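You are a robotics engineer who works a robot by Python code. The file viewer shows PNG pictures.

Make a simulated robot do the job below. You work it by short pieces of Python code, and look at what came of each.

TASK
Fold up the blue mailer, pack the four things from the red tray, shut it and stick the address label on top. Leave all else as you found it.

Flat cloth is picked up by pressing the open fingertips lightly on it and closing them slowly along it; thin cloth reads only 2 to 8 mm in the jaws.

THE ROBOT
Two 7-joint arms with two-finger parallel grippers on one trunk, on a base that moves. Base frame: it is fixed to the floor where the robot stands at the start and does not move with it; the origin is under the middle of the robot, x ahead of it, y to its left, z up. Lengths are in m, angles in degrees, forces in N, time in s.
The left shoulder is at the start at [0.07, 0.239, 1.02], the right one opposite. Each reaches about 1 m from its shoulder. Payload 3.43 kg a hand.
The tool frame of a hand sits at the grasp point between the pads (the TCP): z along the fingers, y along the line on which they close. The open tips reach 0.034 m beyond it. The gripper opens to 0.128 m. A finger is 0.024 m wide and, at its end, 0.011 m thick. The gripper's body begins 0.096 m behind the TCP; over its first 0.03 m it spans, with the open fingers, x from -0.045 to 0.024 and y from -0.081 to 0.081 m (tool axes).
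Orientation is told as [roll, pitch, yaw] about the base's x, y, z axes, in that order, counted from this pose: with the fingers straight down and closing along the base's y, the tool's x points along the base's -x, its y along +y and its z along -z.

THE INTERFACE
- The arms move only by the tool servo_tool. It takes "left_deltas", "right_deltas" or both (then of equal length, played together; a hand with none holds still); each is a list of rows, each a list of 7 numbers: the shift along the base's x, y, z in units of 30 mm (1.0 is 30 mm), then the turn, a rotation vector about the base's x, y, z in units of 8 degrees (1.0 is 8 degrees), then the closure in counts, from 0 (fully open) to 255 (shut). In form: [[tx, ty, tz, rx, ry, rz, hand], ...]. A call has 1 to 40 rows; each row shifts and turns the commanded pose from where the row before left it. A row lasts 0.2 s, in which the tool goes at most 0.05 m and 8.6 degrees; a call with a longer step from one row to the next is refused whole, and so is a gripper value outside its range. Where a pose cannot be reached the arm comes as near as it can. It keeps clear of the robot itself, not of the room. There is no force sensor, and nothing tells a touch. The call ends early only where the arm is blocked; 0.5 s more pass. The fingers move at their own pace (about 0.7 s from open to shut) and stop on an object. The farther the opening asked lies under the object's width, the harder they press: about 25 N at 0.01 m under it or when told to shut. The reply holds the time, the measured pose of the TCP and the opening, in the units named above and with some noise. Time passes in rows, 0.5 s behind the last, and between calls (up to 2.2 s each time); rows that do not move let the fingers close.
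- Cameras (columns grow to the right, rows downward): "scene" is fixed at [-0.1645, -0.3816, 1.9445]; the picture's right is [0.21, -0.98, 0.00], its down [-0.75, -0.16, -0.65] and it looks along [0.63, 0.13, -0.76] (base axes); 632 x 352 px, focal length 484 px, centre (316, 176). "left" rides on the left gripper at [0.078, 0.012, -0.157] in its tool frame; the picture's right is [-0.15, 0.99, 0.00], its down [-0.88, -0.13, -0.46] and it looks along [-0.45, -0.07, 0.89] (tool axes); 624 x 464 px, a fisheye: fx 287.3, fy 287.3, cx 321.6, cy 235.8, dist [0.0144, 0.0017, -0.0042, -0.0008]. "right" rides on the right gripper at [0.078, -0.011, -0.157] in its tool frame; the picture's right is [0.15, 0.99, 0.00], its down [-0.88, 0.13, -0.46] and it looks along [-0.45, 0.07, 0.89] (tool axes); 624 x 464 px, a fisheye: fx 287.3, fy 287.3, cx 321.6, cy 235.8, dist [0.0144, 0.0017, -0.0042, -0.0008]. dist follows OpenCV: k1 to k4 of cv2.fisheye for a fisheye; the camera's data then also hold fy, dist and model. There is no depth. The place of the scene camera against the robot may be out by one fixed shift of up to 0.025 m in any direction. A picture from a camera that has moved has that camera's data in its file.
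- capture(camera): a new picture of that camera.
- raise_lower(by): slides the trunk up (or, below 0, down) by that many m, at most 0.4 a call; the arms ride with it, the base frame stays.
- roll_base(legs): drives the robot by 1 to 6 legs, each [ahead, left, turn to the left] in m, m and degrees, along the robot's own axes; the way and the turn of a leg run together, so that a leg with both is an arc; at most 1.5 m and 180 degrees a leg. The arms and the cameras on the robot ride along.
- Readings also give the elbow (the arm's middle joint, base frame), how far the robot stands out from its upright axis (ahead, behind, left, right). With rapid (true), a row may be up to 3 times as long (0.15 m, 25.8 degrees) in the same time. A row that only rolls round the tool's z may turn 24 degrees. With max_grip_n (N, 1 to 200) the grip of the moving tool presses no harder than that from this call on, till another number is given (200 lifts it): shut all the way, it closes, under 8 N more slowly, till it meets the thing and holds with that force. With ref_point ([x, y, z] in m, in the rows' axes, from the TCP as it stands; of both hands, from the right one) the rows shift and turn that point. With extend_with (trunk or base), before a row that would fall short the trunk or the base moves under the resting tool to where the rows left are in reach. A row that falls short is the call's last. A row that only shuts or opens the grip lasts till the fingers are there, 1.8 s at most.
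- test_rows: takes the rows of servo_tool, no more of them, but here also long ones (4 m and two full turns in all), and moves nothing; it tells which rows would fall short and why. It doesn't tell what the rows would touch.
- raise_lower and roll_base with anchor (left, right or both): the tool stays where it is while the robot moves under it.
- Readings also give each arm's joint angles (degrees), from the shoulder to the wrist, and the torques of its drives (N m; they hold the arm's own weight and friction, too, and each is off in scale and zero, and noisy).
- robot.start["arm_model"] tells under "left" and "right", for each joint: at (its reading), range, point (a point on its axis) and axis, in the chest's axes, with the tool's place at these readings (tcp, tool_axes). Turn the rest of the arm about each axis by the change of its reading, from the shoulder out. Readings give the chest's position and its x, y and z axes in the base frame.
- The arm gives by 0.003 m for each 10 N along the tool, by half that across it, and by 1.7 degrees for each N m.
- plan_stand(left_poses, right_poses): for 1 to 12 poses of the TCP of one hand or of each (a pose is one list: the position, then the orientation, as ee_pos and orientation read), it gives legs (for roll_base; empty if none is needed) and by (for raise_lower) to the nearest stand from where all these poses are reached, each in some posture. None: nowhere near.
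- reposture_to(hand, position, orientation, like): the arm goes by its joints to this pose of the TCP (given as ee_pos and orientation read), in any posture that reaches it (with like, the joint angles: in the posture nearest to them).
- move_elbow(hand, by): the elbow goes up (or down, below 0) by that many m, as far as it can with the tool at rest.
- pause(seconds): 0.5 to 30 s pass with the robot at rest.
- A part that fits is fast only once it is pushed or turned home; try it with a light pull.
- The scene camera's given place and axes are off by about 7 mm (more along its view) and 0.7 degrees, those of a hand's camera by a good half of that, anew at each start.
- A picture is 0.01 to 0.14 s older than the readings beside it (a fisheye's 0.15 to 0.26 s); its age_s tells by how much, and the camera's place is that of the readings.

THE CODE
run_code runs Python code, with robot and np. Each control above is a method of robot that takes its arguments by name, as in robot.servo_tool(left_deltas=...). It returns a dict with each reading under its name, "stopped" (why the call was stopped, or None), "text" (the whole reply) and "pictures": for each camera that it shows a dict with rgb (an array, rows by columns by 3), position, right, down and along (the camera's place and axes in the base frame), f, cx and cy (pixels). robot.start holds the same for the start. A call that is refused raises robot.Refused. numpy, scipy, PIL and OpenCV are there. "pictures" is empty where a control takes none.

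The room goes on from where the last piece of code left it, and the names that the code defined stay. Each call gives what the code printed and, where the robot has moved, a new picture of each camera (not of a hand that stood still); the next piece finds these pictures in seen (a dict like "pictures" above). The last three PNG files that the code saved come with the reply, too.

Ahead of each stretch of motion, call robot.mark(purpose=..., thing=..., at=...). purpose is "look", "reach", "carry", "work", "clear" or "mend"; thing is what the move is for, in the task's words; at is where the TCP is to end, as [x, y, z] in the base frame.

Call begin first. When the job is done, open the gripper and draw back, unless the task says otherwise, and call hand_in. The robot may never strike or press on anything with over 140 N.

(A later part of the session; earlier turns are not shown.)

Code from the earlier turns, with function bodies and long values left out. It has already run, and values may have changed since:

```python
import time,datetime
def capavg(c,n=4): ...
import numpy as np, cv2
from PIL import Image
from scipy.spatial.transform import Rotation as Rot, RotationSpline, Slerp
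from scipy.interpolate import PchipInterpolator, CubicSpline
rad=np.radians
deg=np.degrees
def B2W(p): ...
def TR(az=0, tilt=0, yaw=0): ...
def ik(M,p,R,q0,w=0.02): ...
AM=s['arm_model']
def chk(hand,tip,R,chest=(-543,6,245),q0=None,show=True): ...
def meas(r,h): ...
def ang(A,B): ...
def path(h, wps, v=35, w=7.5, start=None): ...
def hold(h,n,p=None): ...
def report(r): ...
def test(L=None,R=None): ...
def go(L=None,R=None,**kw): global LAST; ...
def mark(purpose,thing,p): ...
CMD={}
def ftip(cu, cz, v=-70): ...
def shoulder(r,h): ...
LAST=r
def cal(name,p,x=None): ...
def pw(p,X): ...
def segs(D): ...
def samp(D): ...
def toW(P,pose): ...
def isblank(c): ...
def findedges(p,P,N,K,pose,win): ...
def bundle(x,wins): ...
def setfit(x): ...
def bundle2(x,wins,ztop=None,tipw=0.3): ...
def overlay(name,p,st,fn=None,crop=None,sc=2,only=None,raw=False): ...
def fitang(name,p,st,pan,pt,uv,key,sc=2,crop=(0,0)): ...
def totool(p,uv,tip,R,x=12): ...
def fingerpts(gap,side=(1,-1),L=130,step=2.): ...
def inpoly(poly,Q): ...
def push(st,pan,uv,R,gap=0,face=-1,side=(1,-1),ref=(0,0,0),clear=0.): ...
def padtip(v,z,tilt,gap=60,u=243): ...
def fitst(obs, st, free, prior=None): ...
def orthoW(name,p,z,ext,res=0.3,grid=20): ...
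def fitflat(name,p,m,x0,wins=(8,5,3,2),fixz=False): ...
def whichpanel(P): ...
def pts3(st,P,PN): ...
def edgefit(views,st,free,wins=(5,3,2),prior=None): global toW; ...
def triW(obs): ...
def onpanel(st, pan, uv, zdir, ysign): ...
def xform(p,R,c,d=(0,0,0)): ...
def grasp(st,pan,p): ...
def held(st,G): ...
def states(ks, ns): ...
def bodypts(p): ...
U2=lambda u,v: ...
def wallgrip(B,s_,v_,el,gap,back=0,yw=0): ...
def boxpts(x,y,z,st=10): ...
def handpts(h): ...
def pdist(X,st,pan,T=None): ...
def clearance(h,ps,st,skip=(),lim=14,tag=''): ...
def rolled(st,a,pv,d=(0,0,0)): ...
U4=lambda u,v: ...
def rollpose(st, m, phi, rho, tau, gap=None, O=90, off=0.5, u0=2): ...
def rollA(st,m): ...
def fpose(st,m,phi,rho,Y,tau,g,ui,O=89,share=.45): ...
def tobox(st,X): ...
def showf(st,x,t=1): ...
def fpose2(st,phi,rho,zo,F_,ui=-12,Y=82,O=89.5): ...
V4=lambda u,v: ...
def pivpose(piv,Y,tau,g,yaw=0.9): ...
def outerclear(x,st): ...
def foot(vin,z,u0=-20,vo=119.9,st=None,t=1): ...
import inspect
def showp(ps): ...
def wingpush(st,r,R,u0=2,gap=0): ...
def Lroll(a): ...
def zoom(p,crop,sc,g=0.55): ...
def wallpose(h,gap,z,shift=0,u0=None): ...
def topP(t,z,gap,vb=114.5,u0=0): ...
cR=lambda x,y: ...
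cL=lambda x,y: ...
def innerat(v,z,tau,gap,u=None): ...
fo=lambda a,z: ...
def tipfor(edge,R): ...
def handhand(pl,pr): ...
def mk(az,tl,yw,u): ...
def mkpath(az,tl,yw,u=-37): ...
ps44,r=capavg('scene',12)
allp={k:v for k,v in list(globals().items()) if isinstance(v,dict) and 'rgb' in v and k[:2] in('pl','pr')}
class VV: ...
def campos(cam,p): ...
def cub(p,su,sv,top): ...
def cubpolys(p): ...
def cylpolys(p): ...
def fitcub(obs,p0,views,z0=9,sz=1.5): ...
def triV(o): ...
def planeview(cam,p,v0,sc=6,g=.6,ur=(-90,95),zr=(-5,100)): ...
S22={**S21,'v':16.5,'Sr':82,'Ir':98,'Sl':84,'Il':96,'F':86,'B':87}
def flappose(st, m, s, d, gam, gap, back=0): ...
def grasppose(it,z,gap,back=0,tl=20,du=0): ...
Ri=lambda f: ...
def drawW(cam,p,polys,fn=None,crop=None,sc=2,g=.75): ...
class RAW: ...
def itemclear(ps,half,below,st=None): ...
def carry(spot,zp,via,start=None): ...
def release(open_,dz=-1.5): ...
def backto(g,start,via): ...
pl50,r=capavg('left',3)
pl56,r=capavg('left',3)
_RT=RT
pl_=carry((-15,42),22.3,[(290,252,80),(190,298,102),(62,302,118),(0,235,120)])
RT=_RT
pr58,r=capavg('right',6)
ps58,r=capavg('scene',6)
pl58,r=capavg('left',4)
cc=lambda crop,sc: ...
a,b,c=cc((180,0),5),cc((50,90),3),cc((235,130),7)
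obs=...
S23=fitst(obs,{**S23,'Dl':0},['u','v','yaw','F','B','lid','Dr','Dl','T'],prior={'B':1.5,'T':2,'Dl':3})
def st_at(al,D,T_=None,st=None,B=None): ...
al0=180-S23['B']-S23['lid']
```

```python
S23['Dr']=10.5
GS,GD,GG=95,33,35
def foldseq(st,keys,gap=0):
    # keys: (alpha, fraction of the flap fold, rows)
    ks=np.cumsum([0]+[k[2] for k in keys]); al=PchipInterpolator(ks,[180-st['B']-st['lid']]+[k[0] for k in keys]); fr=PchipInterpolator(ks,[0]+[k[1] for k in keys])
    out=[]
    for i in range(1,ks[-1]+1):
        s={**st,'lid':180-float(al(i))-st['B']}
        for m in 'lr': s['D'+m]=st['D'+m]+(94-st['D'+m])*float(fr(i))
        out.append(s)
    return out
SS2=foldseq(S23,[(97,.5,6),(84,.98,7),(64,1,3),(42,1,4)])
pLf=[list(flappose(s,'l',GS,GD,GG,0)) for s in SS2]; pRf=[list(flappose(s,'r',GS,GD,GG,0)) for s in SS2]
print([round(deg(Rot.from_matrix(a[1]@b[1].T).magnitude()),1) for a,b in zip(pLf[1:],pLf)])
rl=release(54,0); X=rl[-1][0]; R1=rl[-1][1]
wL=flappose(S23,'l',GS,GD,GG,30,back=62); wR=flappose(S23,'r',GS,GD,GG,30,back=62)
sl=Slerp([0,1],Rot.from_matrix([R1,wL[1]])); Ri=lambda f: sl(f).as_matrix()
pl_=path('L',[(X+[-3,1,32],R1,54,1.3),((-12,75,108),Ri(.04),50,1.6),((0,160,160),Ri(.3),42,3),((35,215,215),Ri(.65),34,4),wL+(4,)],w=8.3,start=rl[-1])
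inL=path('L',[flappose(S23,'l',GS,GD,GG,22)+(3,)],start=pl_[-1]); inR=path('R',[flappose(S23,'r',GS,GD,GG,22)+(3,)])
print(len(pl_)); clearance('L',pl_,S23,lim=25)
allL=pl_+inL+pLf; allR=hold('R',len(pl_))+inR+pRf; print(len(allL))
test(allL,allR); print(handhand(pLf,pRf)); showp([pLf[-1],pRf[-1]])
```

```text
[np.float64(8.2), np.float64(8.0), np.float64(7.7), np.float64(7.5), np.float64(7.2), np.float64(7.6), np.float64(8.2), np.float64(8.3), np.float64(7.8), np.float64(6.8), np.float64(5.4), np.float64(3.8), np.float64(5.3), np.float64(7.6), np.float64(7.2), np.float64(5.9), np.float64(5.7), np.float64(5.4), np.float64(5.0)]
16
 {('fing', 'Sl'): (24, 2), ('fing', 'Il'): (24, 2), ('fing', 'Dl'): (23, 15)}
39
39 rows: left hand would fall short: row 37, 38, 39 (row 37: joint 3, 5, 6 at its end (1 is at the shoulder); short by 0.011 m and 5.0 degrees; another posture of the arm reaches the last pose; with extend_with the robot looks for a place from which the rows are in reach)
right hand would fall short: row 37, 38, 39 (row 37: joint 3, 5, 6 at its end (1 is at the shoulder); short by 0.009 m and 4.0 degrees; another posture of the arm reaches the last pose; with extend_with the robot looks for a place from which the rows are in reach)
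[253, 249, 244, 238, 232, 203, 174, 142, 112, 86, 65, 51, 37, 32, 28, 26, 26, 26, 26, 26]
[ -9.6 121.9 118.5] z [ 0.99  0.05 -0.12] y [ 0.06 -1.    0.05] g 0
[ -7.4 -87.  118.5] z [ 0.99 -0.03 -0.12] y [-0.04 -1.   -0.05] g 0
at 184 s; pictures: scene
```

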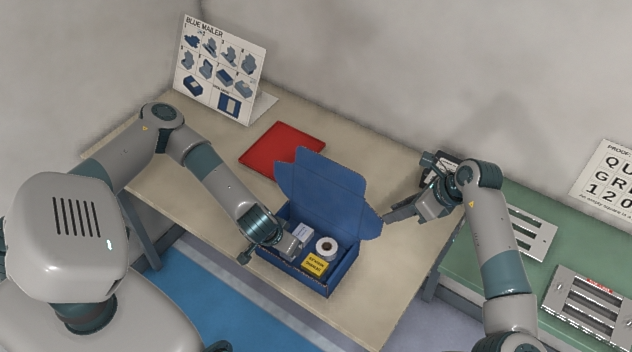

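```python
print(AM['left']['range'] if 'range' in AM['left'] else AM['left'].keys())
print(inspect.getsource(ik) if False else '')
q,e,m=None,None,None
res=chk('left',CMD['L'][0],CMD['L'][1],q0=np.array(LAST['left_joint angles'])); print(res)
print(np.round(B2W(np.array(LAST['chest position']))), LAST['trunk travel left (down, up)'], LAST['stands out'])
```

```text
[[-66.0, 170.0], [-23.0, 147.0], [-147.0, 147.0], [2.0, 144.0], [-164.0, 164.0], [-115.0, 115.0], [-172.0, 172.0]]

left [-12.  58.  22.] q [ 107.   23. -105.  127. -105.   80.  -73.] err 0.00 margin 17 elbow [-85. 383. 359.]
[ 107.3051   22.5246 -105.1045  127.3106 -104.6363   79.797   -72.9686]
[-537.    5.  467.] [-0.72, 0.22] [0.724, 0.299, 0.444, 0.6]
at 184 s; pictures: none, as the robot has not moved
```

```python
import io,contextlib
RNG={h:np.array(AM[h]['range']) for h in('left','right')}
def follow(h,ps,chest,q0,step=2):
    q=np.array(q0,float); worst=99; em=0
    idx=list(range(0,len(ps),step))+[len(ps)-1]
    for i in idx:
        buf=io.StringIO()
        with contextlib.redirect_stdout(buf): q=chk(h,ps[i][0],ps[i][1],chest=chest,q0=q)
        s_=buf.getvalue(); em=max(em,float(s_.split('err')[1].split()[0]))
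        worst=min(worst,np.minimum(q-RNG[h][:,0],RNG[h][:,1]-q).min())
    return np.round(q).astype(int).tolist(),round(worst),em,s_.split('elbow')[1].strip()
qL=LAST['left_joint angles']; qR=LAST['right_joint angles']
print(RNG['right'].tolist())
for du,dz in [(0,0),(0,-120),(0,-220),(-100,0),(-100,-120),(-100,-220),(-160,-120),(-160,-220)]:
    ch=(-537+du,5,467+dz); print(du,dz,follow('right',inR+pRf,ch,qR))
```

```text
[[-66.0, 170.0], [-23.0, 147.0], [-147.0, 147.0], [2.0, 144.0], [-164.0, 164.0], [-115.0, 115.0], [-172.0, 172.0]]
0 0 ([90, -2, -147, 128, -164, 115, 159], 0, 7.08, '[ -42. -199.  444.]')
0 -120 ([110, -10, -147, 142, -149, 115, 172], 0, 4.56, '[ -67. -141.  465.]')
0 -220 ([120, -11, -142, 144, -142, 115, 172], 0, 4.09, '[ -96. -132.  434.]')
-100 0 ([90, -2, -147, 118, -164, 113, 157], 0, 4.55, '[-142. -199.  444.]')
-100 -120 ([105, 0, -147, 131, -164, 112, 158], 0, 1.2, '[-149. -218.  433.]')
-100 -220 ([114, 10, -137, 138, -164, 109, 146], 0, 0.01, '[-171. -285.  399.]')
-160 -120 ([107, 2, -147, 122, -164, 101, 155], 0, 1.84, '[-212. -230.  448.]')
-160 -220 ([118, 9, -143, 129, -164, 96, 149], 0, 0.29, '[-241. -276.  424.]')
at 184 s; pictures: none, as the robot has not moved
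```

```python
at=(410,-185,75)
VL=[VV('scene',ps58,at,230),VV('right',pr58,at,230),VV('left',pl56,at,230),VV('left',pl50,at,230)]
for v_ in VL: print(np.round(v_.C))
Image.fromarray(np.vstack([np.hstack([VL[0].im,VL[1].im]),np.hstack([VL[2].im,VL[3].im])])).save('/tmp/t.png')
for k,p in allp.items():
    cam='left' if k[1]=='l' else 'right'
    q=cal(cam,p); uv=pw(q,np.array([at],float))[0]; C=campos(cam,p)
    if 20<uv[0]<600 and 10<uv[1]<330 and np.linalg.norm(C-at)<420: print(k,np.round(uv),np.round(C))
VL[0]=VV('scene',ps44,at,230); Image.fromarray(VL[0].im).save('/tmp/t2.png')
```

```text
[-536. -404. 1168.]
[ 115. -207.  423.]
[167. 230. 227.]
[115. 316. 234.]
at 184 s; pictures: t.png, t2.png
```

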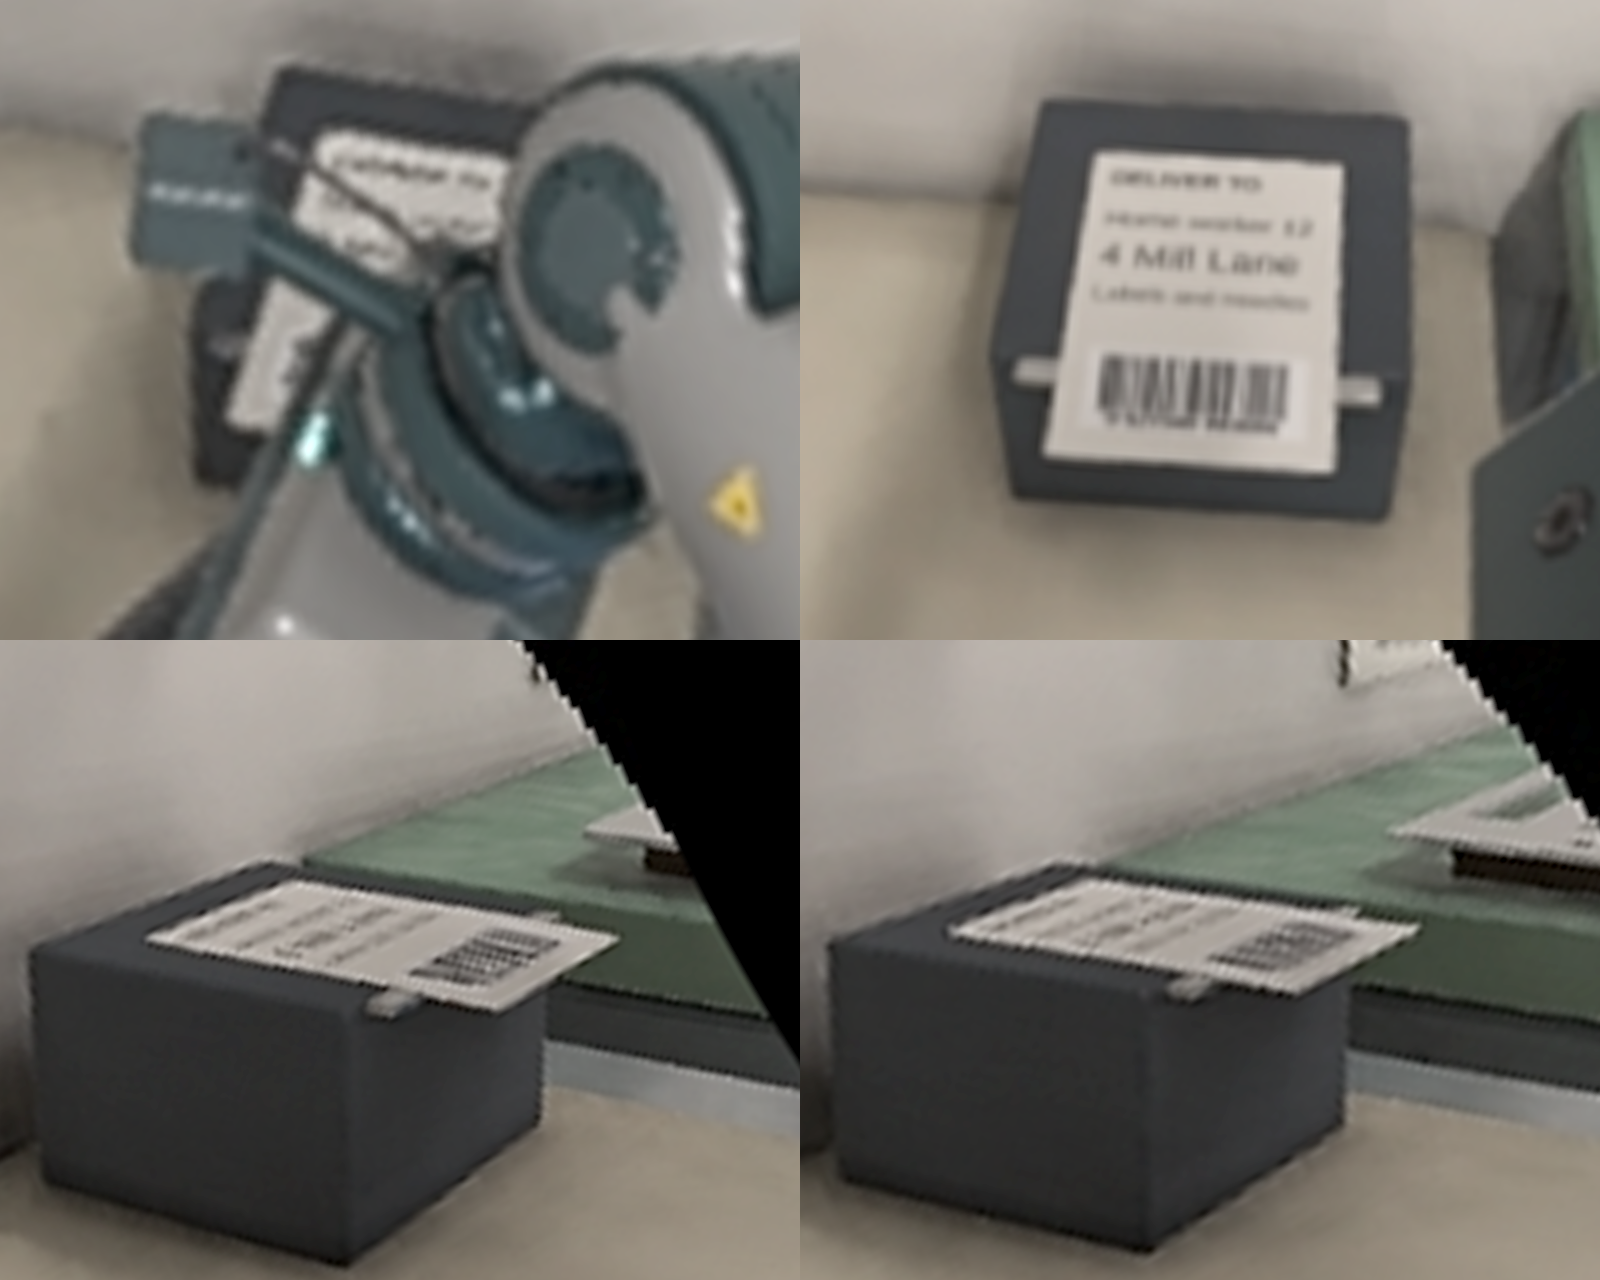

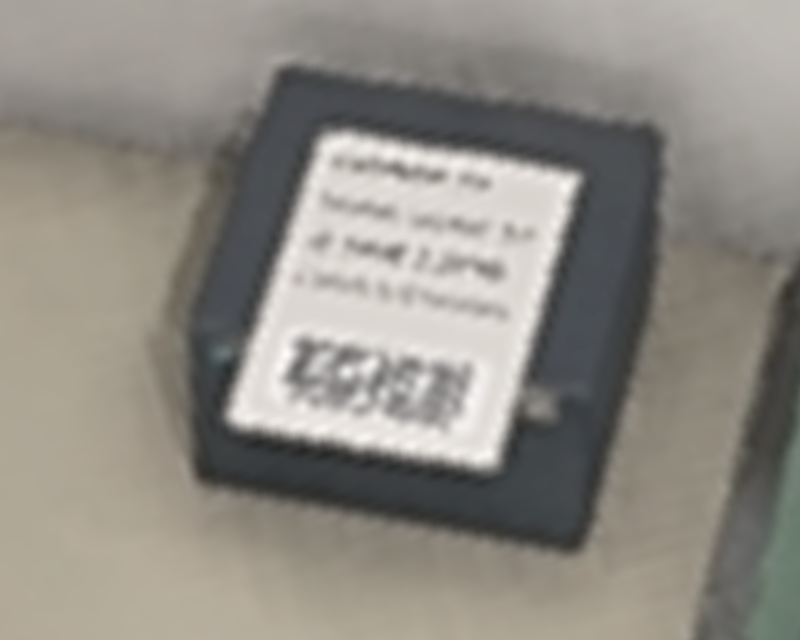

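```python
P={'FL':[(224,425),(242,456),(500,372),(497,356)],'FR':[(501,472),(535,473),(622,298),(620,289)],'BR':[(585,173),(543,163),(291,241),(282,238)],'BL':[(322,128),(294,151),(143,299),(146,291)],
'barL':[(212,352),(214,373),(380,368),(378,353)],'dispFL':[(188,335),(190,352),(350,372),(352,352)],'dispFLb':[(199,484),(211,498),(348,628),(352,612)],'dispFRb':[(582,552),(587,521),(543,484),(545,485)]}
LB={}
for k,v in P.items():
    X=triV(list(zip(VL,v))); LB[k]=X; print(k,np.round(X,1),[int(np.linalg.norm(V_.proj(X)[0]-uv)*np.linalg.norm(X-V_.C)/V_.f+.5) for V_,uv in zip(VL,v)])
print(np.linalg.norm(LB['FL']-LB['FR']),np.linalg.norm(LB['FL']-LB['BL']),np.linalg.norm(LB['FR']-LB['BR']))
```

```text
FL [ 357.2 -146.6   80.2] [1, 1, 1, 2]
FR [ 358.  -225.1   79.8] [1, 2, 1, 3]
BR [ 474.4 -225.    81. ] [1, 2, 0, 3]
BL [ 471.9 -147.1   82.4] [0, 2, 1, 2]
barL [ 385.5 -135.2   79.1] [2, 1, 1, 3]
dispFL [ 389.6 -127.6   80.4] [3, 0, 1, 2]
dispFLb [ 391.  -127.5    8.2] [1, 2, 1, 2]
dispFRb [ 391.1 -244.2    7.9] [0, 1, 1, 2]
78.502281865666 114.72617924681217 116.4598881123349
at 184 s; pictures: none, as the robot has not moved
```

```python
GS,GD,GG=95,39,20
SS2=foldseq(S23,[(97,.5,6),(84,.98,7),(64,1,3),(43,1,4)])
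pLf=[list(flappose(s,'l',GS,GD,GG,0)) for s in SS2]; pRf=[list(flappose(s,'r',GS,GD,GG,0)) for s in SS2]
wL=flappose(S23,'l',GS,GD,GG,30,back=62); wR=flappose(S23,'r',GS,GD,GG,30,back=62)
sl=Slerp([0,1],Rot.from_matrix([R1,wL[1]])); Ri=lambda f: sl(f).as_matrix()
pl_=path('L',[(X0_:=CMD['L'][0]+[-3,1,32],R1,54,1.3),((-12,75,108),Ri(.04),50,1.6),((0,160,160),Ri(.3),42,3),((35,215,215),Ri(.65),34,4),wL+(4,)],w=8.3,start=rl[-1])
inL=path('L',[flappose(S23,'l',GS,GD,GG,22)+(3,)],start=pl_[-1]); inR=path('R',[flappose(S23,'r',GS,GD,GG,22)+(3,)],start=list(wR))
outL=[list(flappose(SS2[-1],'l',GS,GD,GG,16,back=60))]; outR=[list(flappose(SS2[-1],'r',GS,GD,GG,16,back=60))]
allL=pl_[::2]+inL+pLf+outL; allR=hold('R',len(pl_[::2])-1)+[list(wR)]+inR+pRf+outR
test(allL,allR); print(handhand(pLf,pRf)[-5:]); showp([pLf[-1],outL[0]])
def horiz(az,tl,side):
    z=np.array([np.sin(rad(tl))*np.cos(rad(az)),np.sin(rad(tl))*np.sin(rad(az)),-np.cos(rad(tl))]); x=side*np.array([-np.sin(rad(az)),np.cos(rad(az)),0]); return np.c_[x,np.cross(z,x),z]
for az in (0,20,33):
  for side in (1,):
    route=[list(wR),inR[-1],pRf[5],pRf[12],pRf[15],pRf[-1],outR[0],[np.array([-90,-60,250.]),TR(0,25,-130),30],[np.array([-50,0,220.]),TR(0,5,-90),30],[np.array([-70,0,150.]),TR(0,25,-90),40],[np.array([-60,0,85.]),TR(0,15,-90),0],[np.array([-40,-30,140.]),TR(0,25,-90),0],
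       [np.array([150,-150,160.]),horiz(az,55,side),20],[np.array([300,-200,100.]),horiz(az,78,side),20],[np.array([372,-186,80.]),horiz(az,80,side),20],[np.array([300,-186,150.]),horiz(az,78,side),0],[np.array([100,-80,150.]),horiz(az,75,side),0],[np.array([-40,-5,100.]),horiz(az,75,side),0],[np.array([-90,-25,110.]),horiz(az,75,side),0]]
    print(az,side); test(None,route)
```

```text
32 rows: left hand would fall short: row 31, 32 (row 31: joint 3, 5 at its end (1 is at the shoulder); short by 0.009 m and 3.0 degrees; the last pose is in reach with the trunk moved by 0.05 m; with extend_with the robot looks for a place from which the rows are in reach)
right hand would fall short: row 31, 32 (row 31: joint 3, 5, 6 at its end (1 is at the shoulder); short by 0.005 m and 2.0 degrees; the last pose is in reach with the trunk moved by 0.05 m; with extend_with the robot looks for a place from which the rows are in reach)
[31, 31, 31, 31, 31]
[-13.  121.5 115.8] z [ 0.92  0.03 -0.39] y [ 0.06 -1.    0.05] g 0
[-68.2 119.5 139.3] z [ 0.92  0.03 -0.39] y [ 0.06 -1.    0.05] g 16
0 1
19 rows: right hand would fall short: row 6, 7, 8, 9, 10, 11, 12, 13, 14, 15, 16, 17, 18, 19 (row 6: joint 3, 5, 6 at its end (1 is at the shoulder); short by 0.005 m and 2.0 degrees; another posture of the arm reaches the last pose; with extend_with the robot looks for a place from which the rows are in reach)
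20 1
19 rows: right hand would fall short: row 6, 7, 8, 9, 10, 11, 12, 13, 14, 15, 16, 17, 18, 19 (row 6: joint 3, 5, 6 at its end (1 is at the shoulder); short by 0.005 m and 2.0 degrees; another posture of the arm reaches the last pose; with extend_with the robot looks for a place from which the rows are in reach)
33 1
19 rows: right hand would fall short: row 6, 7, 8, 9, 10, 11, 12, 13 (row 6: joint 3, 5, 6 at its end (1 is at the shoulder); short by 0.005 m and 2.0 degrees; another posture of the arm reaches the last pose; with extend_with the robot looks for a place from which the rows are in reach)
at 184 s; pictures: scene
```

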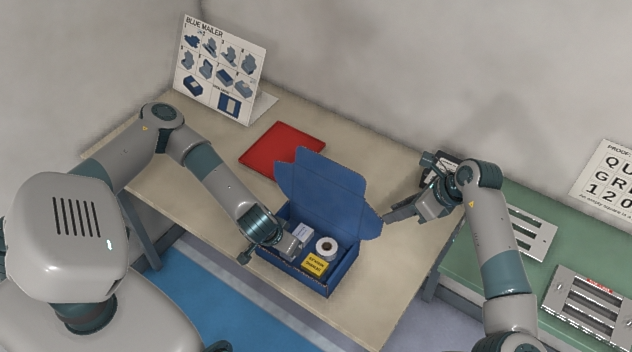

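```python
def dens(route,mm=60,dg=15):
    out=[route[0]]
    for a,b in zip(route,route[1:]):
        n=int(max(1,np.ceil(np.linalg.norm(a[0]-b[0])/mm),np.ceil(deg(Rot.from_matrix(a[1]@b[1].T).magnitude())/dg)))
        s=Slerp([0,1],Rot.from_matrix([a[1],b[1]]))
        out+=[[a[0]+(b[0]-a[0])*i/n,s(i/n).as_matrix(),0] for i in range(1,n+1)]
    return out
r1=dens([list(wR),inR[-1],pRf[5],pRf[12],pRf[15],pRf[-1],outR[0]])
r2=dens([outR[0],[np.array([-90,-60,250.]),TR(0,25,-130),30],[np.array([-50,0,220.]),TR(0,5,-90),30],[np.array([-70,0,150.]),TR(0,25,-90),40],[np.array([-60,0,85.]),TR(0,15,-90),0],[np.array([-40,-30,140.]),TR(0,25,-90),0]])
def r3(az): return dens([[np.array([-40,-30,140.]),TR(0,25,-90),0],[np.array([150,-150,160.]),horiz(az,55,1),20],[np.array([300,-200,100.]),horiz(az,78,1),20],[np.array([372,-186,80.]),horiz(az,80,1),20]])
def r4(az): return dens([[np.array([372,-186,80.]),horiz(az,80,1),20],[np.array([300,-186,150.]),horiz(az,78,1),0],[np.array([100,-80,150.]),horiz(az,75,1),0],[np.array([-40,-5,100.]),horiz(az,75,1),0],[np.array([-80,-25,110.]),horiz(az,75,1),0]])
t0=time.time()
for du,dz in [(0,0),(-80,0),(-80,-120),(-80,-220),(-130,-120),(-130,-220)]:
    ch=(-537+du,5,467+dz); a=follow('right',r1,ch,qR,1); b=follow('right',r2,ch,a[0],1); c=follow('right',r3(30),ch,b[0],1); d=follow('right',r4(30),ch,c[0],1)
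    print(du,dz); [print('   ',x) for x in (a,b,c,d)]
print(time.time()-t0)
```

```text
0 0
    ([96, -9, -147, 143, -151, 115, 172], 0, 3.15, '[ -49. -149.  489.]')
    ([95, 18, -112, 131, -122, 83, 29], 0, 4.93, '[ -53. -333.  496.]')
    ([38, 18, -23, 57, -86, 23, -159], 12, 0, '[-193. -352.  162.]')
    ([-25, -4, -14, 139, -158, 46, -120], 3, 0, '[-622. -199.   67.]')
-80 0
    ([95, 1, -147, 136, -164, 110, 159], 0, 1.16, '[-121. -225.  482.]')
    ([93, 21, -108, 119, -121, 79, 14], 0, 0.19, '[-138. -354.  480.]')
    ([50, 8, -9, 33, -90, 30, -172], 0, 2.42, '[-204. -291.  220.]')
    ([-12, -2, -13, 131, -159, 48, -113], 0, 2.42, '[-610. -213.   43.]')
-80 -120
    ([103, 12, -129, 144, -156, 111, 143], 0, 1.21, '[-132. -296.  427.]')
    ([108, 21, -105, 120, -105, 79, 11], 0, 2.03, '[-156. -358.  466.]')
    ([55, 18, -34, 46, -84, 25, -150], 22, 0, '[-195. -351.  138.]')
    ([-1, -8, -12, 144, -164, 73, -108], 0, 0.45, '[-528. -163.  -76.]')
-80 -220
    ([122, 13, -122, 144, -137, 98, 142], 0, 2.79, '[-183. -300.  461.]')
    ([118, 22, -101, 116, -92, 80, 4], 0, 2.79, '[-187. -363.  437.]')
    ([68, 29, -60, 56, -85, 17, -122], 26, 0, '[-183. -413.  117.]')
    ([20, -1, -17, 144, -164, 88, -89], 0, 4.53, '[-374. -214. -144.]')
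-130 -120
    ([99, 21, -122, 139, -162, 105, 129], 0, 0.01, '[-192. -360.  393.]')
    ([105, 21, -104, 111, -105, 78, 3], 2, 0, '[-202. -358.  451.]')
    ([64, 8, -10, 21, -90, 33, -172], 0, 1.36, '[-202. -285.  194.]')
    ([6, -3, -14, 138, -164, 71, -101], 0, 1.36, '[-524. -205.  -74.]')
-130 -220
    ([112, 23, -115, 142, -147, 100, 127], 2, 0.01, '[-219. -372.  391.]')
    ([116, 21, -101, 108, -93, 79, -3], 2, 0, '[-227. -358.  421.]')
    ([70, 14, -35, 30, -81, 30, -153], 19, 0.01, '[-197. -320.  129.]')
    ([24, 4, -20, 144, -164, 88, -82], 0, 0.64, '[-397. -255. -130.]')
49.01908564567566
at 184 s; pictures: none, as the robot has not moved
```

```python
GS,GD,GG=100,47,8
SS2=foldseq(S23,[(97,.5,6),(84,.98,7),(64,1,3),(43,1,4)])
pLf=[list(flappose(s,'l',GS,GD,GG,0)) for s in SS2]; pRf=[list(flappose(s,'r',GS,GD,GG,0)) for s in SS2]
wR=flappose(S23,'r',GS,GD,GG,30,back=52); outR=[list(flappose(SS2[-1],'r',GS,GD,GG,16,back=95))]
for i in range(0,20,2): clearance('L',[pLf[i]],SS2[i],skip=('Dl',),lim=16,tag=str(i))
r1=dens([list(wR),pRf[0],pRf[5],pRf[12],pRf[15],pRf[-1],outR[0]])
r2=dens([outR[0],[np.array([-90,-60,260.]),TR(0,25,-130),30],[np.array([-50,0,220.]),TR(0,5,-90),30],[np.array([-70,0,150.]),TR(0,25,-90),40],[np.array([-60,0,85.]),TR(0,15,-90),0]])
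def r5(az,side): return dens([[np.array([372,-186,80.]),horiz(az,80,side),20],[np.array([300,-186,150.]),horiz(az,78,side),0],[np.array([100,-80,150.]),horiz(az,75,side),0],[np.array([-40,-5,100.]),horiz(az,78,side),0],[np.array([-80,-15,110.]),horiz(az,78,side),0]])
for du,dz in [(0,0),(-100,-100),(-120,-160)]:
    ch=(-537+du,5,467+dz); a=follow('right',r1,ch,qR,1); b=follow('right',r2,ch,a[0],1)
    print(du,dz); [print('   ',x) for x in (a,b)]
    for side in (1,-1):
        rr=r5(10,side); q0=[45,20,-20,55,45,-25,45 if side==1 else -135]
        print('   flip',side,follow('right',rr[:1],ch,q0,1),follow('right',rr,ch,q0,1))
```

```text
0 {}
2 {}
4 {}
6 {}
8 {}
10 {}
12 {}
14 {}
16 {}
18 {}
0 0
    ([95, -6, -137, 144, -144, 114, 165], 0, 4.93, '[ -46. -168.  484.]')
    ([88, 15, -109, 123, -117, 80, 23], 0, 5.97, '[ -49. -314.  443.]')
   flip 1 ([31, 8, -15, 68, 13, -17, 92], 30, 0, '[-224. -286.  120.]') ([-20, 6, -42, 134, -49, -45, 126], 10, 0, '[-590. -260.   56.]')
   flip -1 ([36, 18, -35, 68, -16, -17, -40], 36, 0, '[-207. -348.  148.]') ([-6, 18, -57, 134, -55, -62, -37], 10, 0, '[-497. -338.   52.]')
-100 -100
    ([108, 19, -119, 144, -141, 98, 135], 0, 1.49, '[-170. -341.  482.]')
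    ([99, 17, -104, 110, -101, 77, 5], 0, 1.49, '[-155. -328.  424.]')
   flip 1 ([50, 8, -21, 50, 19, -17, 92], 30, 0, '[-224. -282.  118.]') ([4, 4, -41, 137, -31, -68, 117], 7, 0, '[-515. -244.  -58.]')
   flip -1 ([55, 16, -45, 50, -1, -15, -44], 35, 0, '[-213. -328.  148.]') ([11, 11, -49, 137, -33, -74, -53], 7, 0, '[-469. -291.  -46.]')
-120 -160
    ([113, 24, -111, 144, -134, 95, 127], 0, 0.2, '[-214. -378.  456.]')
    ([105, 17, -103, 106, -94, 78, 0], 0, 0.2, '[-183. -328.  409.]')
   flip 1 ([56, 9, -24, 49, 20, -21, 95], 31, 0, '[-222. -287.   93.]') ([14, 2, -41, 140, -26, -80, 114], 4, 0, '[-461. -228. -102.]')
   flip -1 ([62, 17, -50, 49, 9, -18, -48], 37, 0, '[-212. -334.  130.]') ([19, 7, -46, 140, -27, -83, -59], 4, 0, '[-430. -263.  -90.]')
at 184 s; pictures: none, as the robot has not moved
```

```python
outR=[list(flappose(SS2[-1],'r',GS,GD,GG,16,back=40))]; o2=[outR[0][0]+[-5,-45,20],outR[0][1],16]
r1=dens([list(wR),pRf[0],pRf[5],pRf[12],pRf[15],pRf[-1],outR[0],o2])
r2=dens([o2,[np.array([-60,-130,250.]),TR(0,25,-130),30],[np.array([-50,0,220.]),TR(0,5,-90),30],[np.array([-70,0,150.]),TR(0,25,-90),40],[np.array([-60,0,85.]),TR(0,15,-90),0]])
for du,dz in [(-80,-50),(-100,-80),(-110,-120)]:
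    ch=(-537+du,5,467+dz); print(du,dz,follow('right',r1[:1],ch,qR,1)); a=follow('right',r1,ch,qR,1); b=follow('right',r2,ch,a[0],1)
    [print('   ',x) for x in (a,b)]
v_=VV('right',pr58,(-900,-150,-775),2000,size=(900,800)); 
ring=[[(-543-300,6+300,-775),(-543-300,6-300,-775),(-543-450,6-300,-775),(-543-450,6+300,-775)]]
Image.fromarray(v_.draw(ring)).save('/tmp/z.png')
```

```text
-80 -50 ([102, 22, -103, 62, -65, 89, -41], 25, 0, '[-149. -364.  499.]')
    ([88, 33, -113, 144, -160, 101, 118], 0, 0.22, '[-175. -441.  395.]')
    ([93, 17, -106, 112, -108, 77, 9], 0, 0.22, '[-131. -327.  433.]')
-100 -80 ([104, 18, -104, 53, -63, 93, -46], 22, 0, '[-164. -338.  483.]')
    ([92, 34, -110, 143, -155, 98, 115], 1, 0, '[-199. -449.  392.]')
    ([96, 17, -105, 110, -104, 77, 5], 1, 0, '[-153. -328.  427.]')
-110 -120 ([107, 15, -105, 46, -61, 97, -49], 18, 0, '[-174. -314.  462.]')
    ([98, 35, -108, 142, -148, 96, 115], 2, 0, '[-214. -452.  394.]')
    ([101, 17, -104, 108, -99, 77, 3], 2, 0, '[-167. -328.  419.]')
at 184 s; pictures: z.png
```

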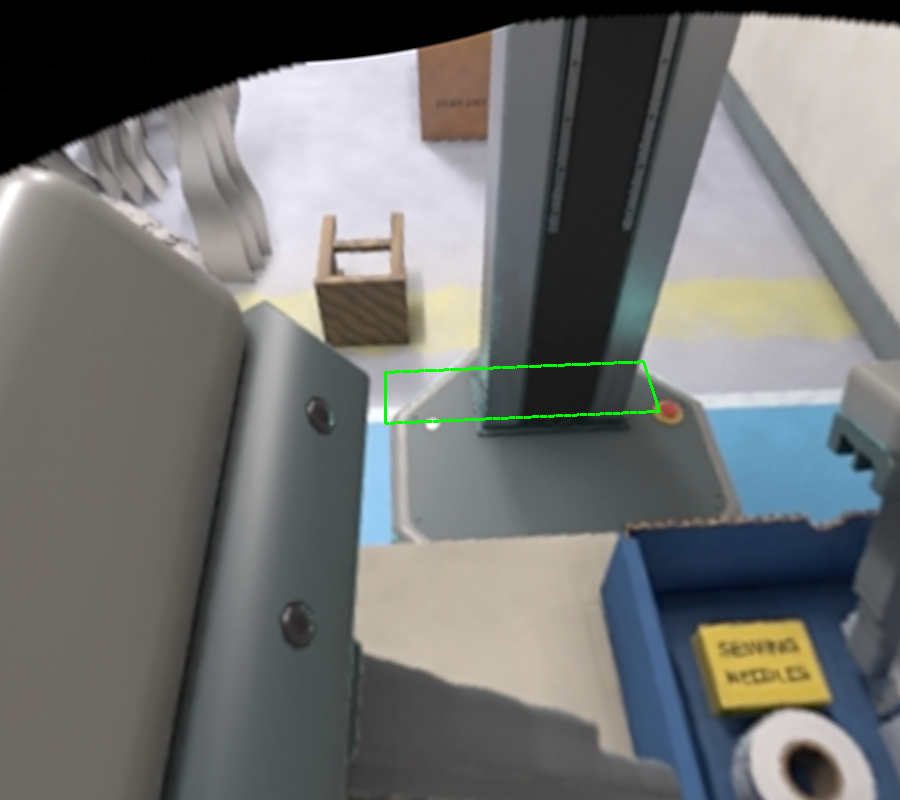

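```python
print(v_.onz((365,345),-775))
rl=release(54,0); X=rl[-1][0]; R1=rl[-1][1]
wL=flappose(S23,'l',GS,GD,GG,30,back=52); wR=flappose(S23,'r',GS,GD,GG,30,back=52)
sl=Slerp([0,1],Rot.from_matrix([R1,wL[1]])); Ri=lambda f: sl(f).as_matrix()
pl_=path('L',[(X+[-3,1,32],R1,54,1.3),((-10,72,108),Ri(.04),50,1.6),((2,125,185),Ri(.28),42,3),((40,172,250),Ri(.65),34,4),(wL[0]+[-6,2,14],Ri(.95),30,3.3),wL+(1.2,)],w=8.3,start=rl[-1])
pr_=path('R',[wR+(len(pl_)//2,)]); pr_=hold('R',len(pl_)-len(pr_))+pr_
clearance('L',pl_,S23,lim=25); clearance('R',pr_,S23,lim=25); print(len(pl_)); test(rl+pl_,hold('R',2)+pr_)
```

```text
[-1082.6791  -342.3169  -775.    ]
 {}
 {('fing', 'Dr'): (23, 0)}
15
17 rows: every row is in reach
at 184 s; pictures: scene
```

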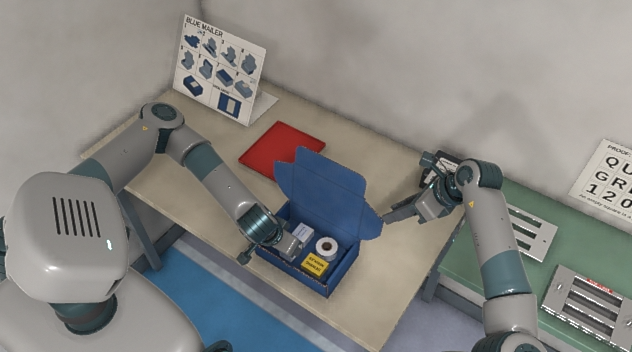

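```python
mark('clear','second white box from the red tray',rl[-1]); r=go(rl,None)
mark('reach','blue mailer: dust flaps',pl_[-1]); r=go(pl_,pr_)
cl0=[CMD['L'][0].copy(),CMD['R'][0].copy()]
r=robot.roll_base(legs=[[-0.115,0,0]],anchor='both'); print(r['stopped'],r['robot x, y, heading'],np.round(meas(r,'L')[0],1),np.round(meas(r,'R')[0],1))
if not r['stopped']:
    r=robot.raise_lower(by=-0.11,anchor='both'); print(r['stopped'],np.round(B2W(np.array(r['chest position']))),np.round(meas(r,'L')[0],1),np.round(meas(r,'R')[0],1))
print(r['left_joint angles'],r['right_joint angles'],cl0)
RB=r
```

```text
t 185.1 stopped None
L tip [-13.7  56.2  24.8] err [-1.7 -2.2  2.5] rot err [-0.3  0.2 -0. ] gap 54.3 q [  76   22 -108  121 -136   84  -73] tq [24.85, -1.47, 9.85, 1.19, -0.65, -0.04, -0.07]
R tip [ 101.5 -160.6  224.6] err [ 0.4 -2.4  0.2] rot err [ 0.1 -0.2 -0.1] gap 31.1 q [ 70  43 -60  89 -76  85 -42] tq [32.32, 4.41, 9.59, 2.88, 0.89, -0.68, -0.1]
t 188.7 stopped None
L tip [103.7 179.3 231.9] err [-1.7 -0.5  2.7] rot err [ 0.3 -0.1  0.2] gap 29.8 q [ 89  33 -83  84 -80  95 -36] tq [29.31, -1.32, 10.91, -0.69, -0.19, -0.21, -0.08]
R tip [  98.6 -142.   232.5] err [-0.6 -0.5  1.8] rot err [-0.1 -0.1 -0.1] gap 31.1 q [ 83  32 -72  88 -87 101 -23] tq [35.36, 1.37, 9.93, 0.51, 0.53, -0.38, -0.1]
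None [-0.1073, 0.046, -23.0] [103.7 179.4 231.4] [  98.1 -143.   232.2]
None [-653.    5.  358.] [103.4 179.3 231.1] [  98.  -144.   233.3]
[99.1, 14.8, -82.9, 40.1, -80.4, 106.6, -60.5] [95.6, 15.8, -72.9, 46.7, -88.2, 109.0, -45.1] [array([105.4366, 179.7151, 229.2064]), array([  99.215 , -141.5327,  230.6903])]
at 194 s; pictures: scene, right, left
```

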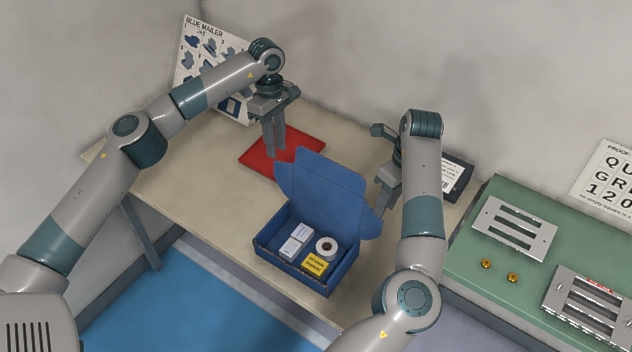

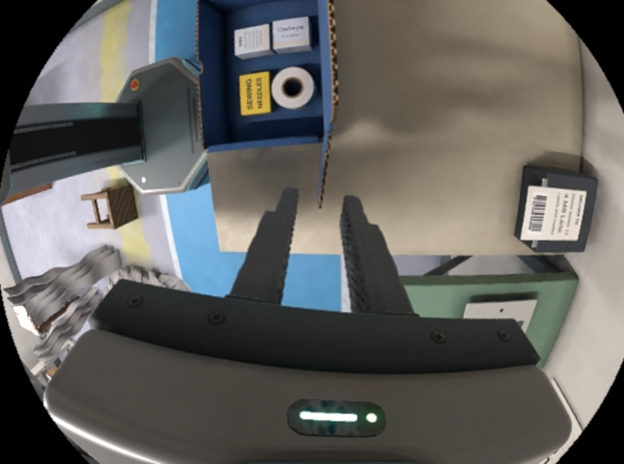

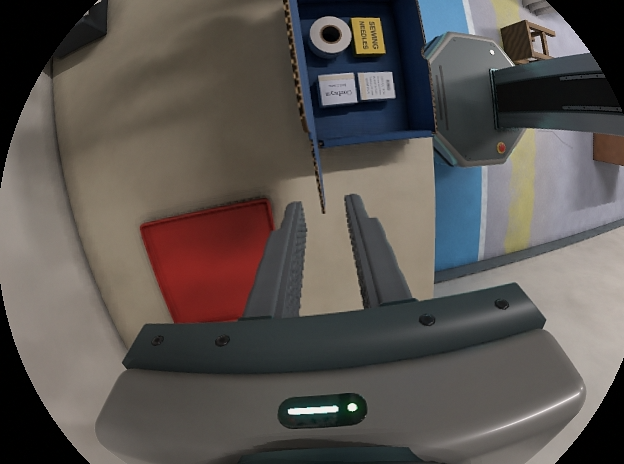

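```python
pr59,r=capavg('right',4); pl59,r=capavg('left',4)
a=overlay('right',pr59,S23,None,crop=(180,0,400,240),sc=4); b=overlay('left',pl59,S23,None,crop=(240,0,460,240),sc=4)
Image.fromarray(np.hstack([a,b])).save('/tmp/z.png')
inL=path('L',[flappose(S23,'l',GS,GD,GG,20)+(3,)]); inR=path('R',[flappose(S23,'r',GS,GD,GG,20)+(3,)])
outL=[list(flappose(SS2[-1],'l',GS,GD,GG,16,back=42))]; outR=[list(flappose(SS2[-1],'r',GS,GD,GG,16,back=42))]
outL.append([outL[0][0]+[-5,45,20],outL[0][1],16]); outR.append([outR[0][0]+[-5,-45,20],outR[0][1],16])
test(inL+pLf+outL,inR+pRf+outR); print(handhand(pLf,pRf)[-6:])
```

```text
25 rows: every row is in reach
[36, 35, 35, 35, 35, 35]
at 194 s; pictures: scene, z.png
```

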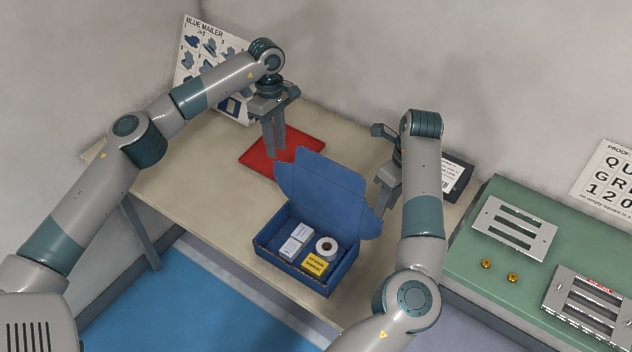

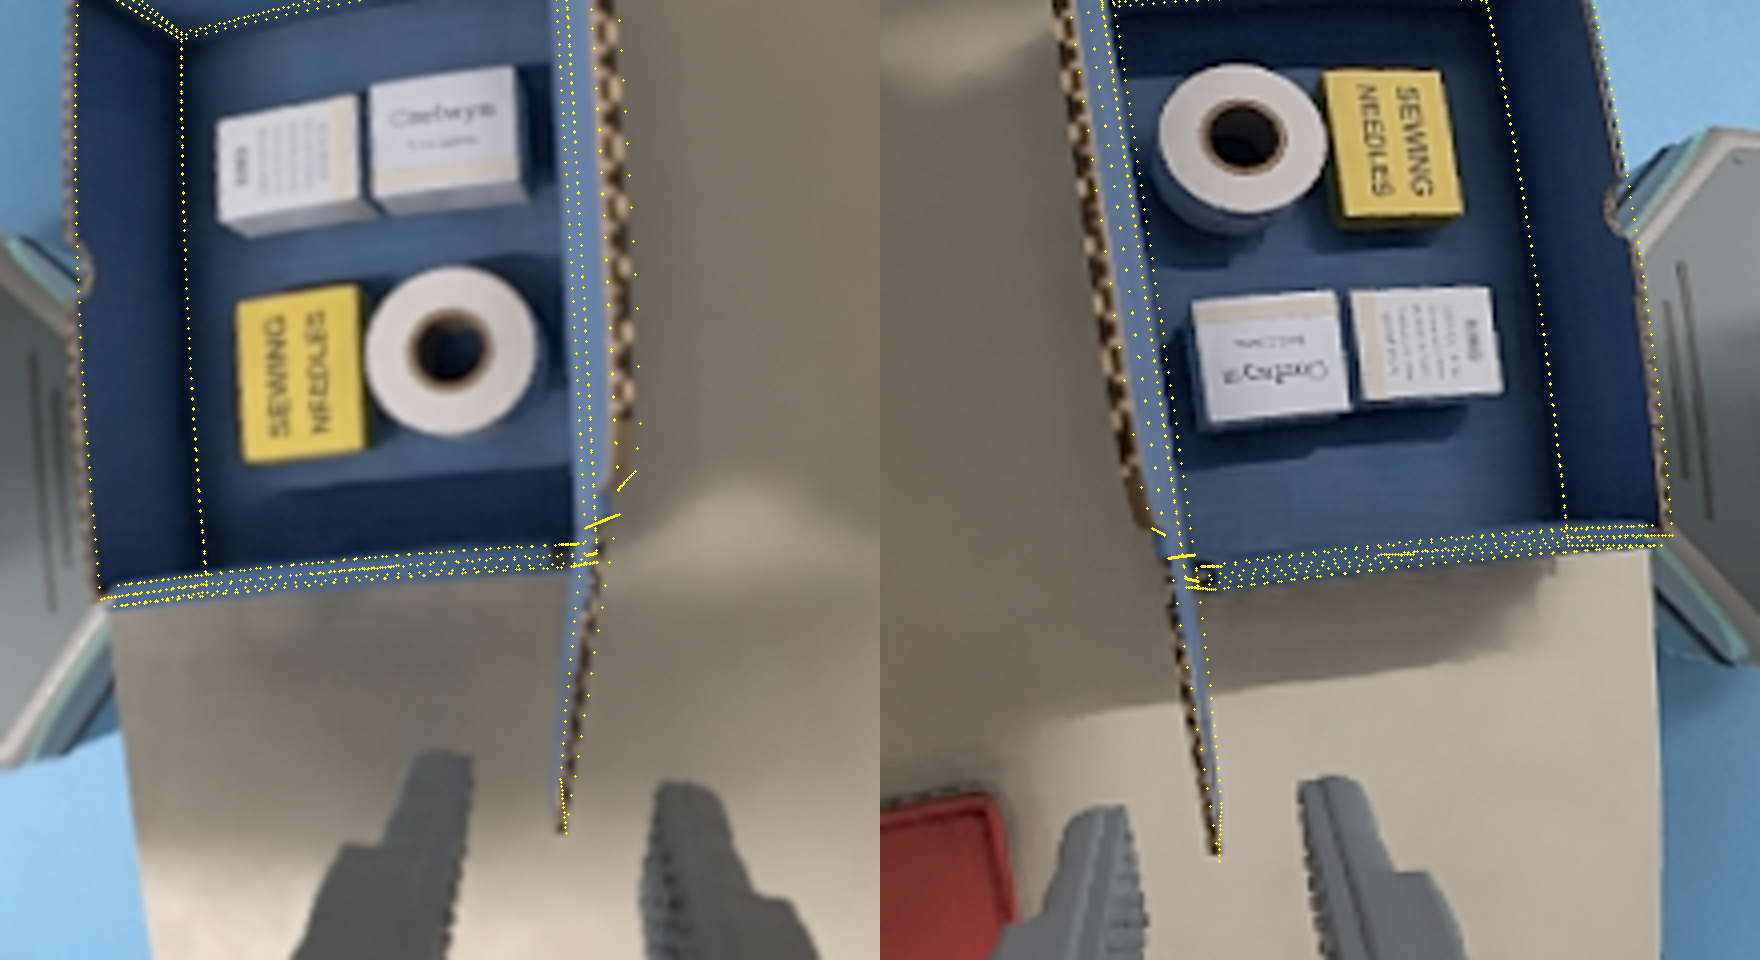

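```python
def dn(p,dz=-2): return [p[0]+[0,0,dz],p[1],p[2]]
inL=path('L',[tuple(dn(flappose(S23,'l',GS,GD,GG,18)))+(3,)]); inR=path('R',[tuple(dn(flappose(S23,'r',GS,GD,GG,18)))+(3,)])
inL+=[[inL[-1][0],inL[-1][1],0.]]; inR+=[[inR[-1][0],inR[-1][1],0.]]
mark('reach','blue mailer: dust flaps',inR[-1])
r=go(inL,inR,max_grip_n=12)
pr60,r=capavg('right',3); pl60,r=capavg('left',3)
a=overlay('right',pr60,S23,None,crop=(180,0,400,280),sc=4); b=overlay('left',pl60,S23,None,crop=(240,0,460,280),sc=4)
Image.fromarray(np.hstack([a,b])).save('/tmp/z.png')
```

```text
t 197.6 stopped None
L tip [ 94.3 172.9 179.4] err [-3.4  0.5  3.1] rot err [0.4 0.  0.1] gap 2.5 q [ 95  18 -83  49 -81 102 -56] tq [34.89, -1.39, 8.64, -0.5, -0.12, -0.02, 0.0]
R tip [  90.4 -135.4  178.2] err [-2.2 -1.   0.6] rot err [ 0.1 -0.1 -0.1] gap 2.3 q [ 92  18 -77  54 -86 103 -42] tq [40.07, 0.58, 7.58, 1.27, 0.68, -0.13, -0.06]
at 198 s; pictures: scene, right, left, z.png
```

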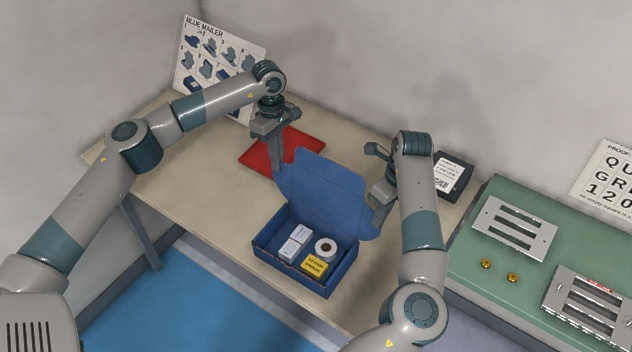

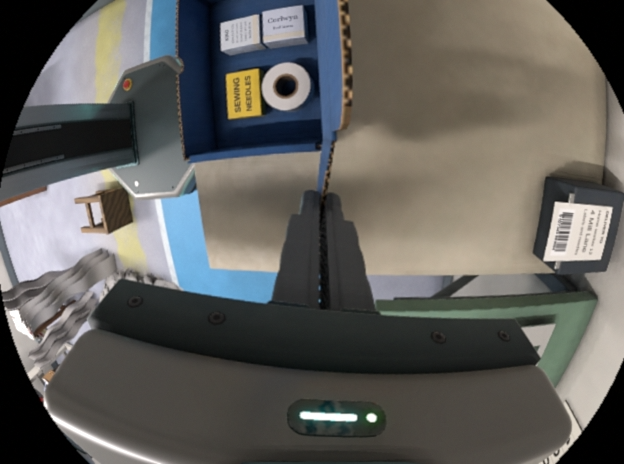

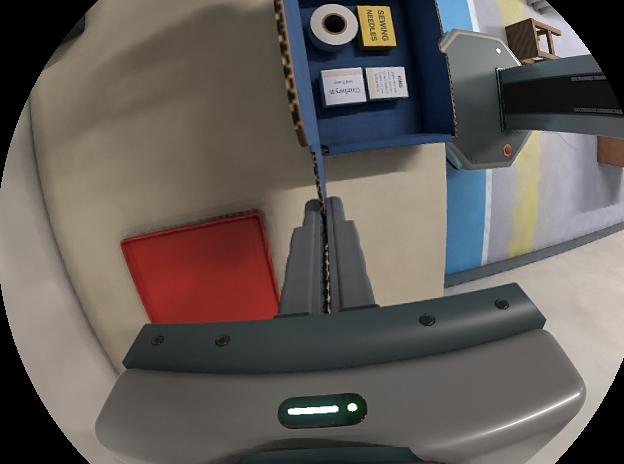

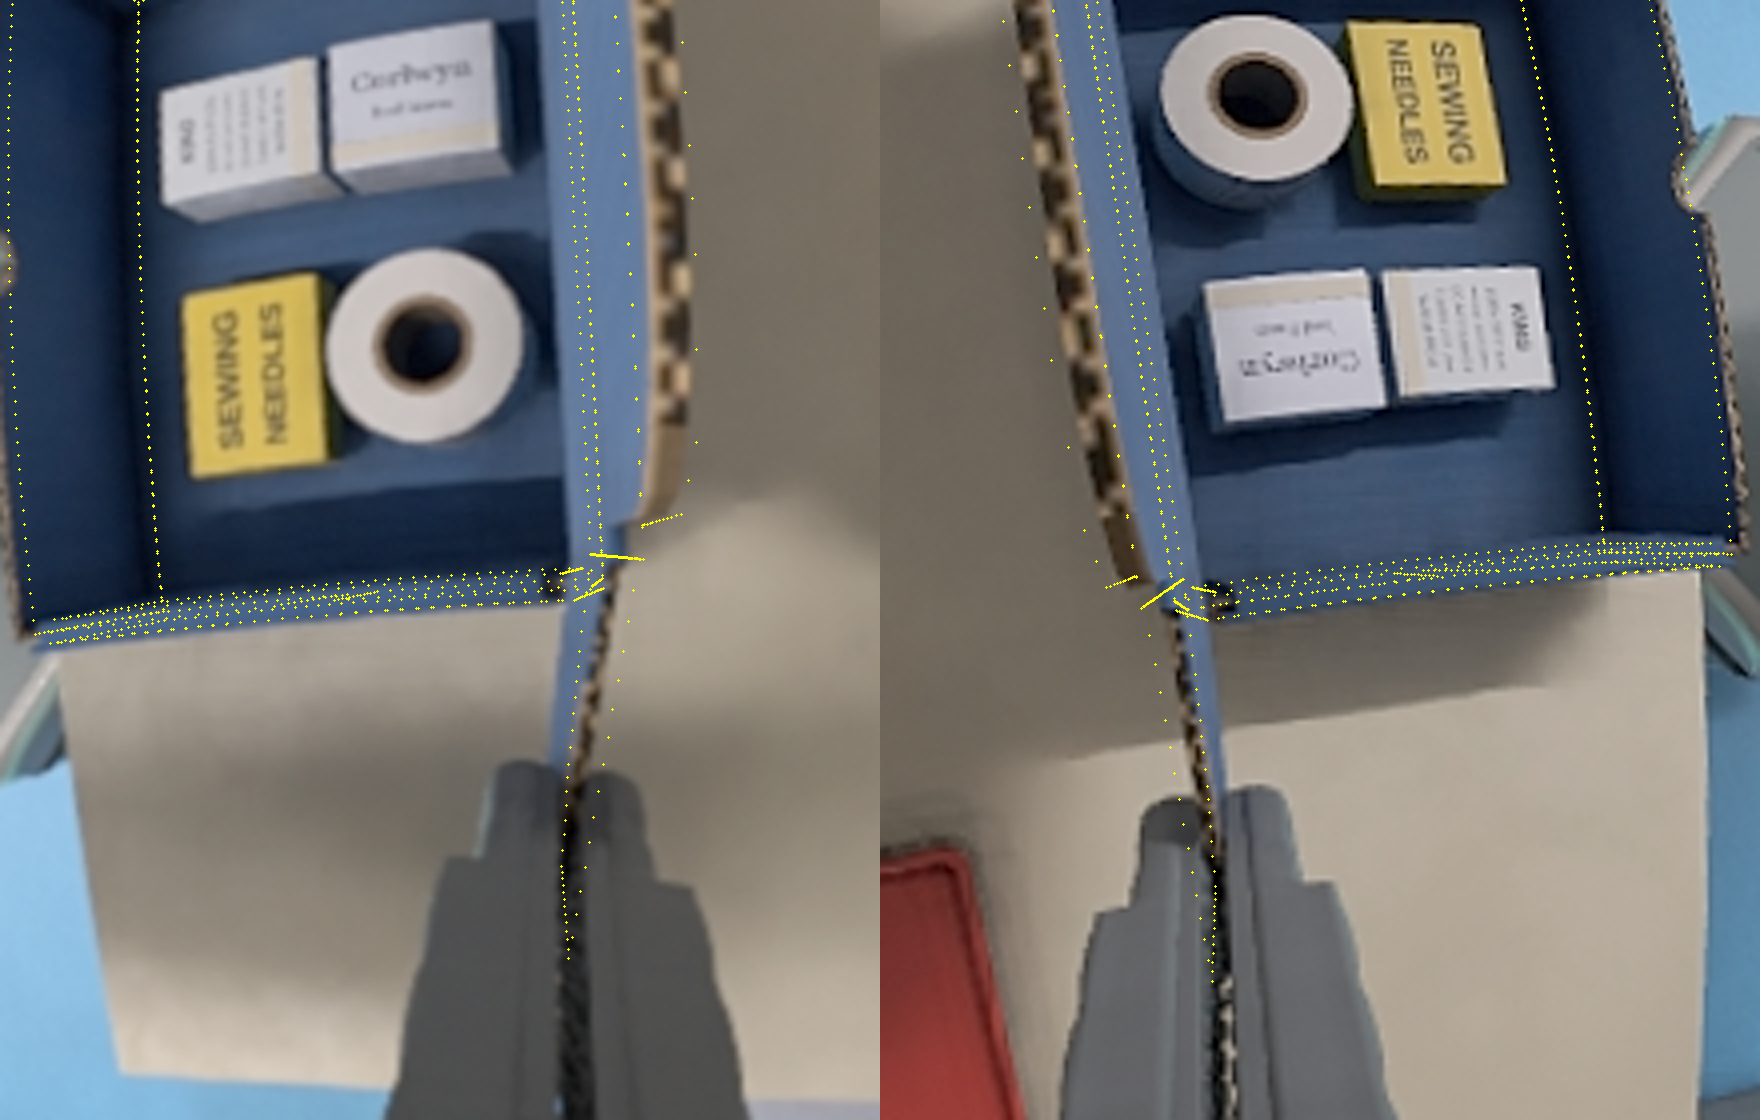

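```python
pLf=[dn(flappose(s,'l',GS,GD,GG,0.)) for s in SS2]; pRf=[dn(flappose(s,'r',GS,GD,GG,0.)) for s in SS2]
mark('work','blue mailer: dust flaps',pRf[13])
r=go(pLf[:14],pRf[:14])
pr61,r=capavg('right',3); pl61,r=capavg('left',3); ps61,r=capavg('scene',3)
s_={**SS2[13],'u':1}; print(180-s_['B']-s_['lid'],s_['Dl'])
overlay('right',pr61,s_,'/tmp/r.png',sc=2); overlay('left',pl61,s_,'/tmp/l.png',sc=2)
```

```text
t 201.0 stopped None
L tip [ 14.1 121.3 170.3] err [-3.4 -0.7  3.9] rot err [0.2 0.6 0.2] gap 2.5 q [  98   29  -90  103 -101   88   77] tq [28.15, -1.75, 11.31, -2.07, -1.0, -0.39, 0.05]
R tip [ 17.2 -87.4 167.7] err [-2.4 -1.   1.3] rot err [ 0.1  0.2 -0.4] gap 2.3 q [  92   28  -82  102 -105   93   77] tq [34.58, 0.09, 10.63, 0.11, 0.06, -0.58, 0.0]
78.73144729051 93.06688748063652
at 201 s; pictures: scene, right, left, r.png, l.png
```

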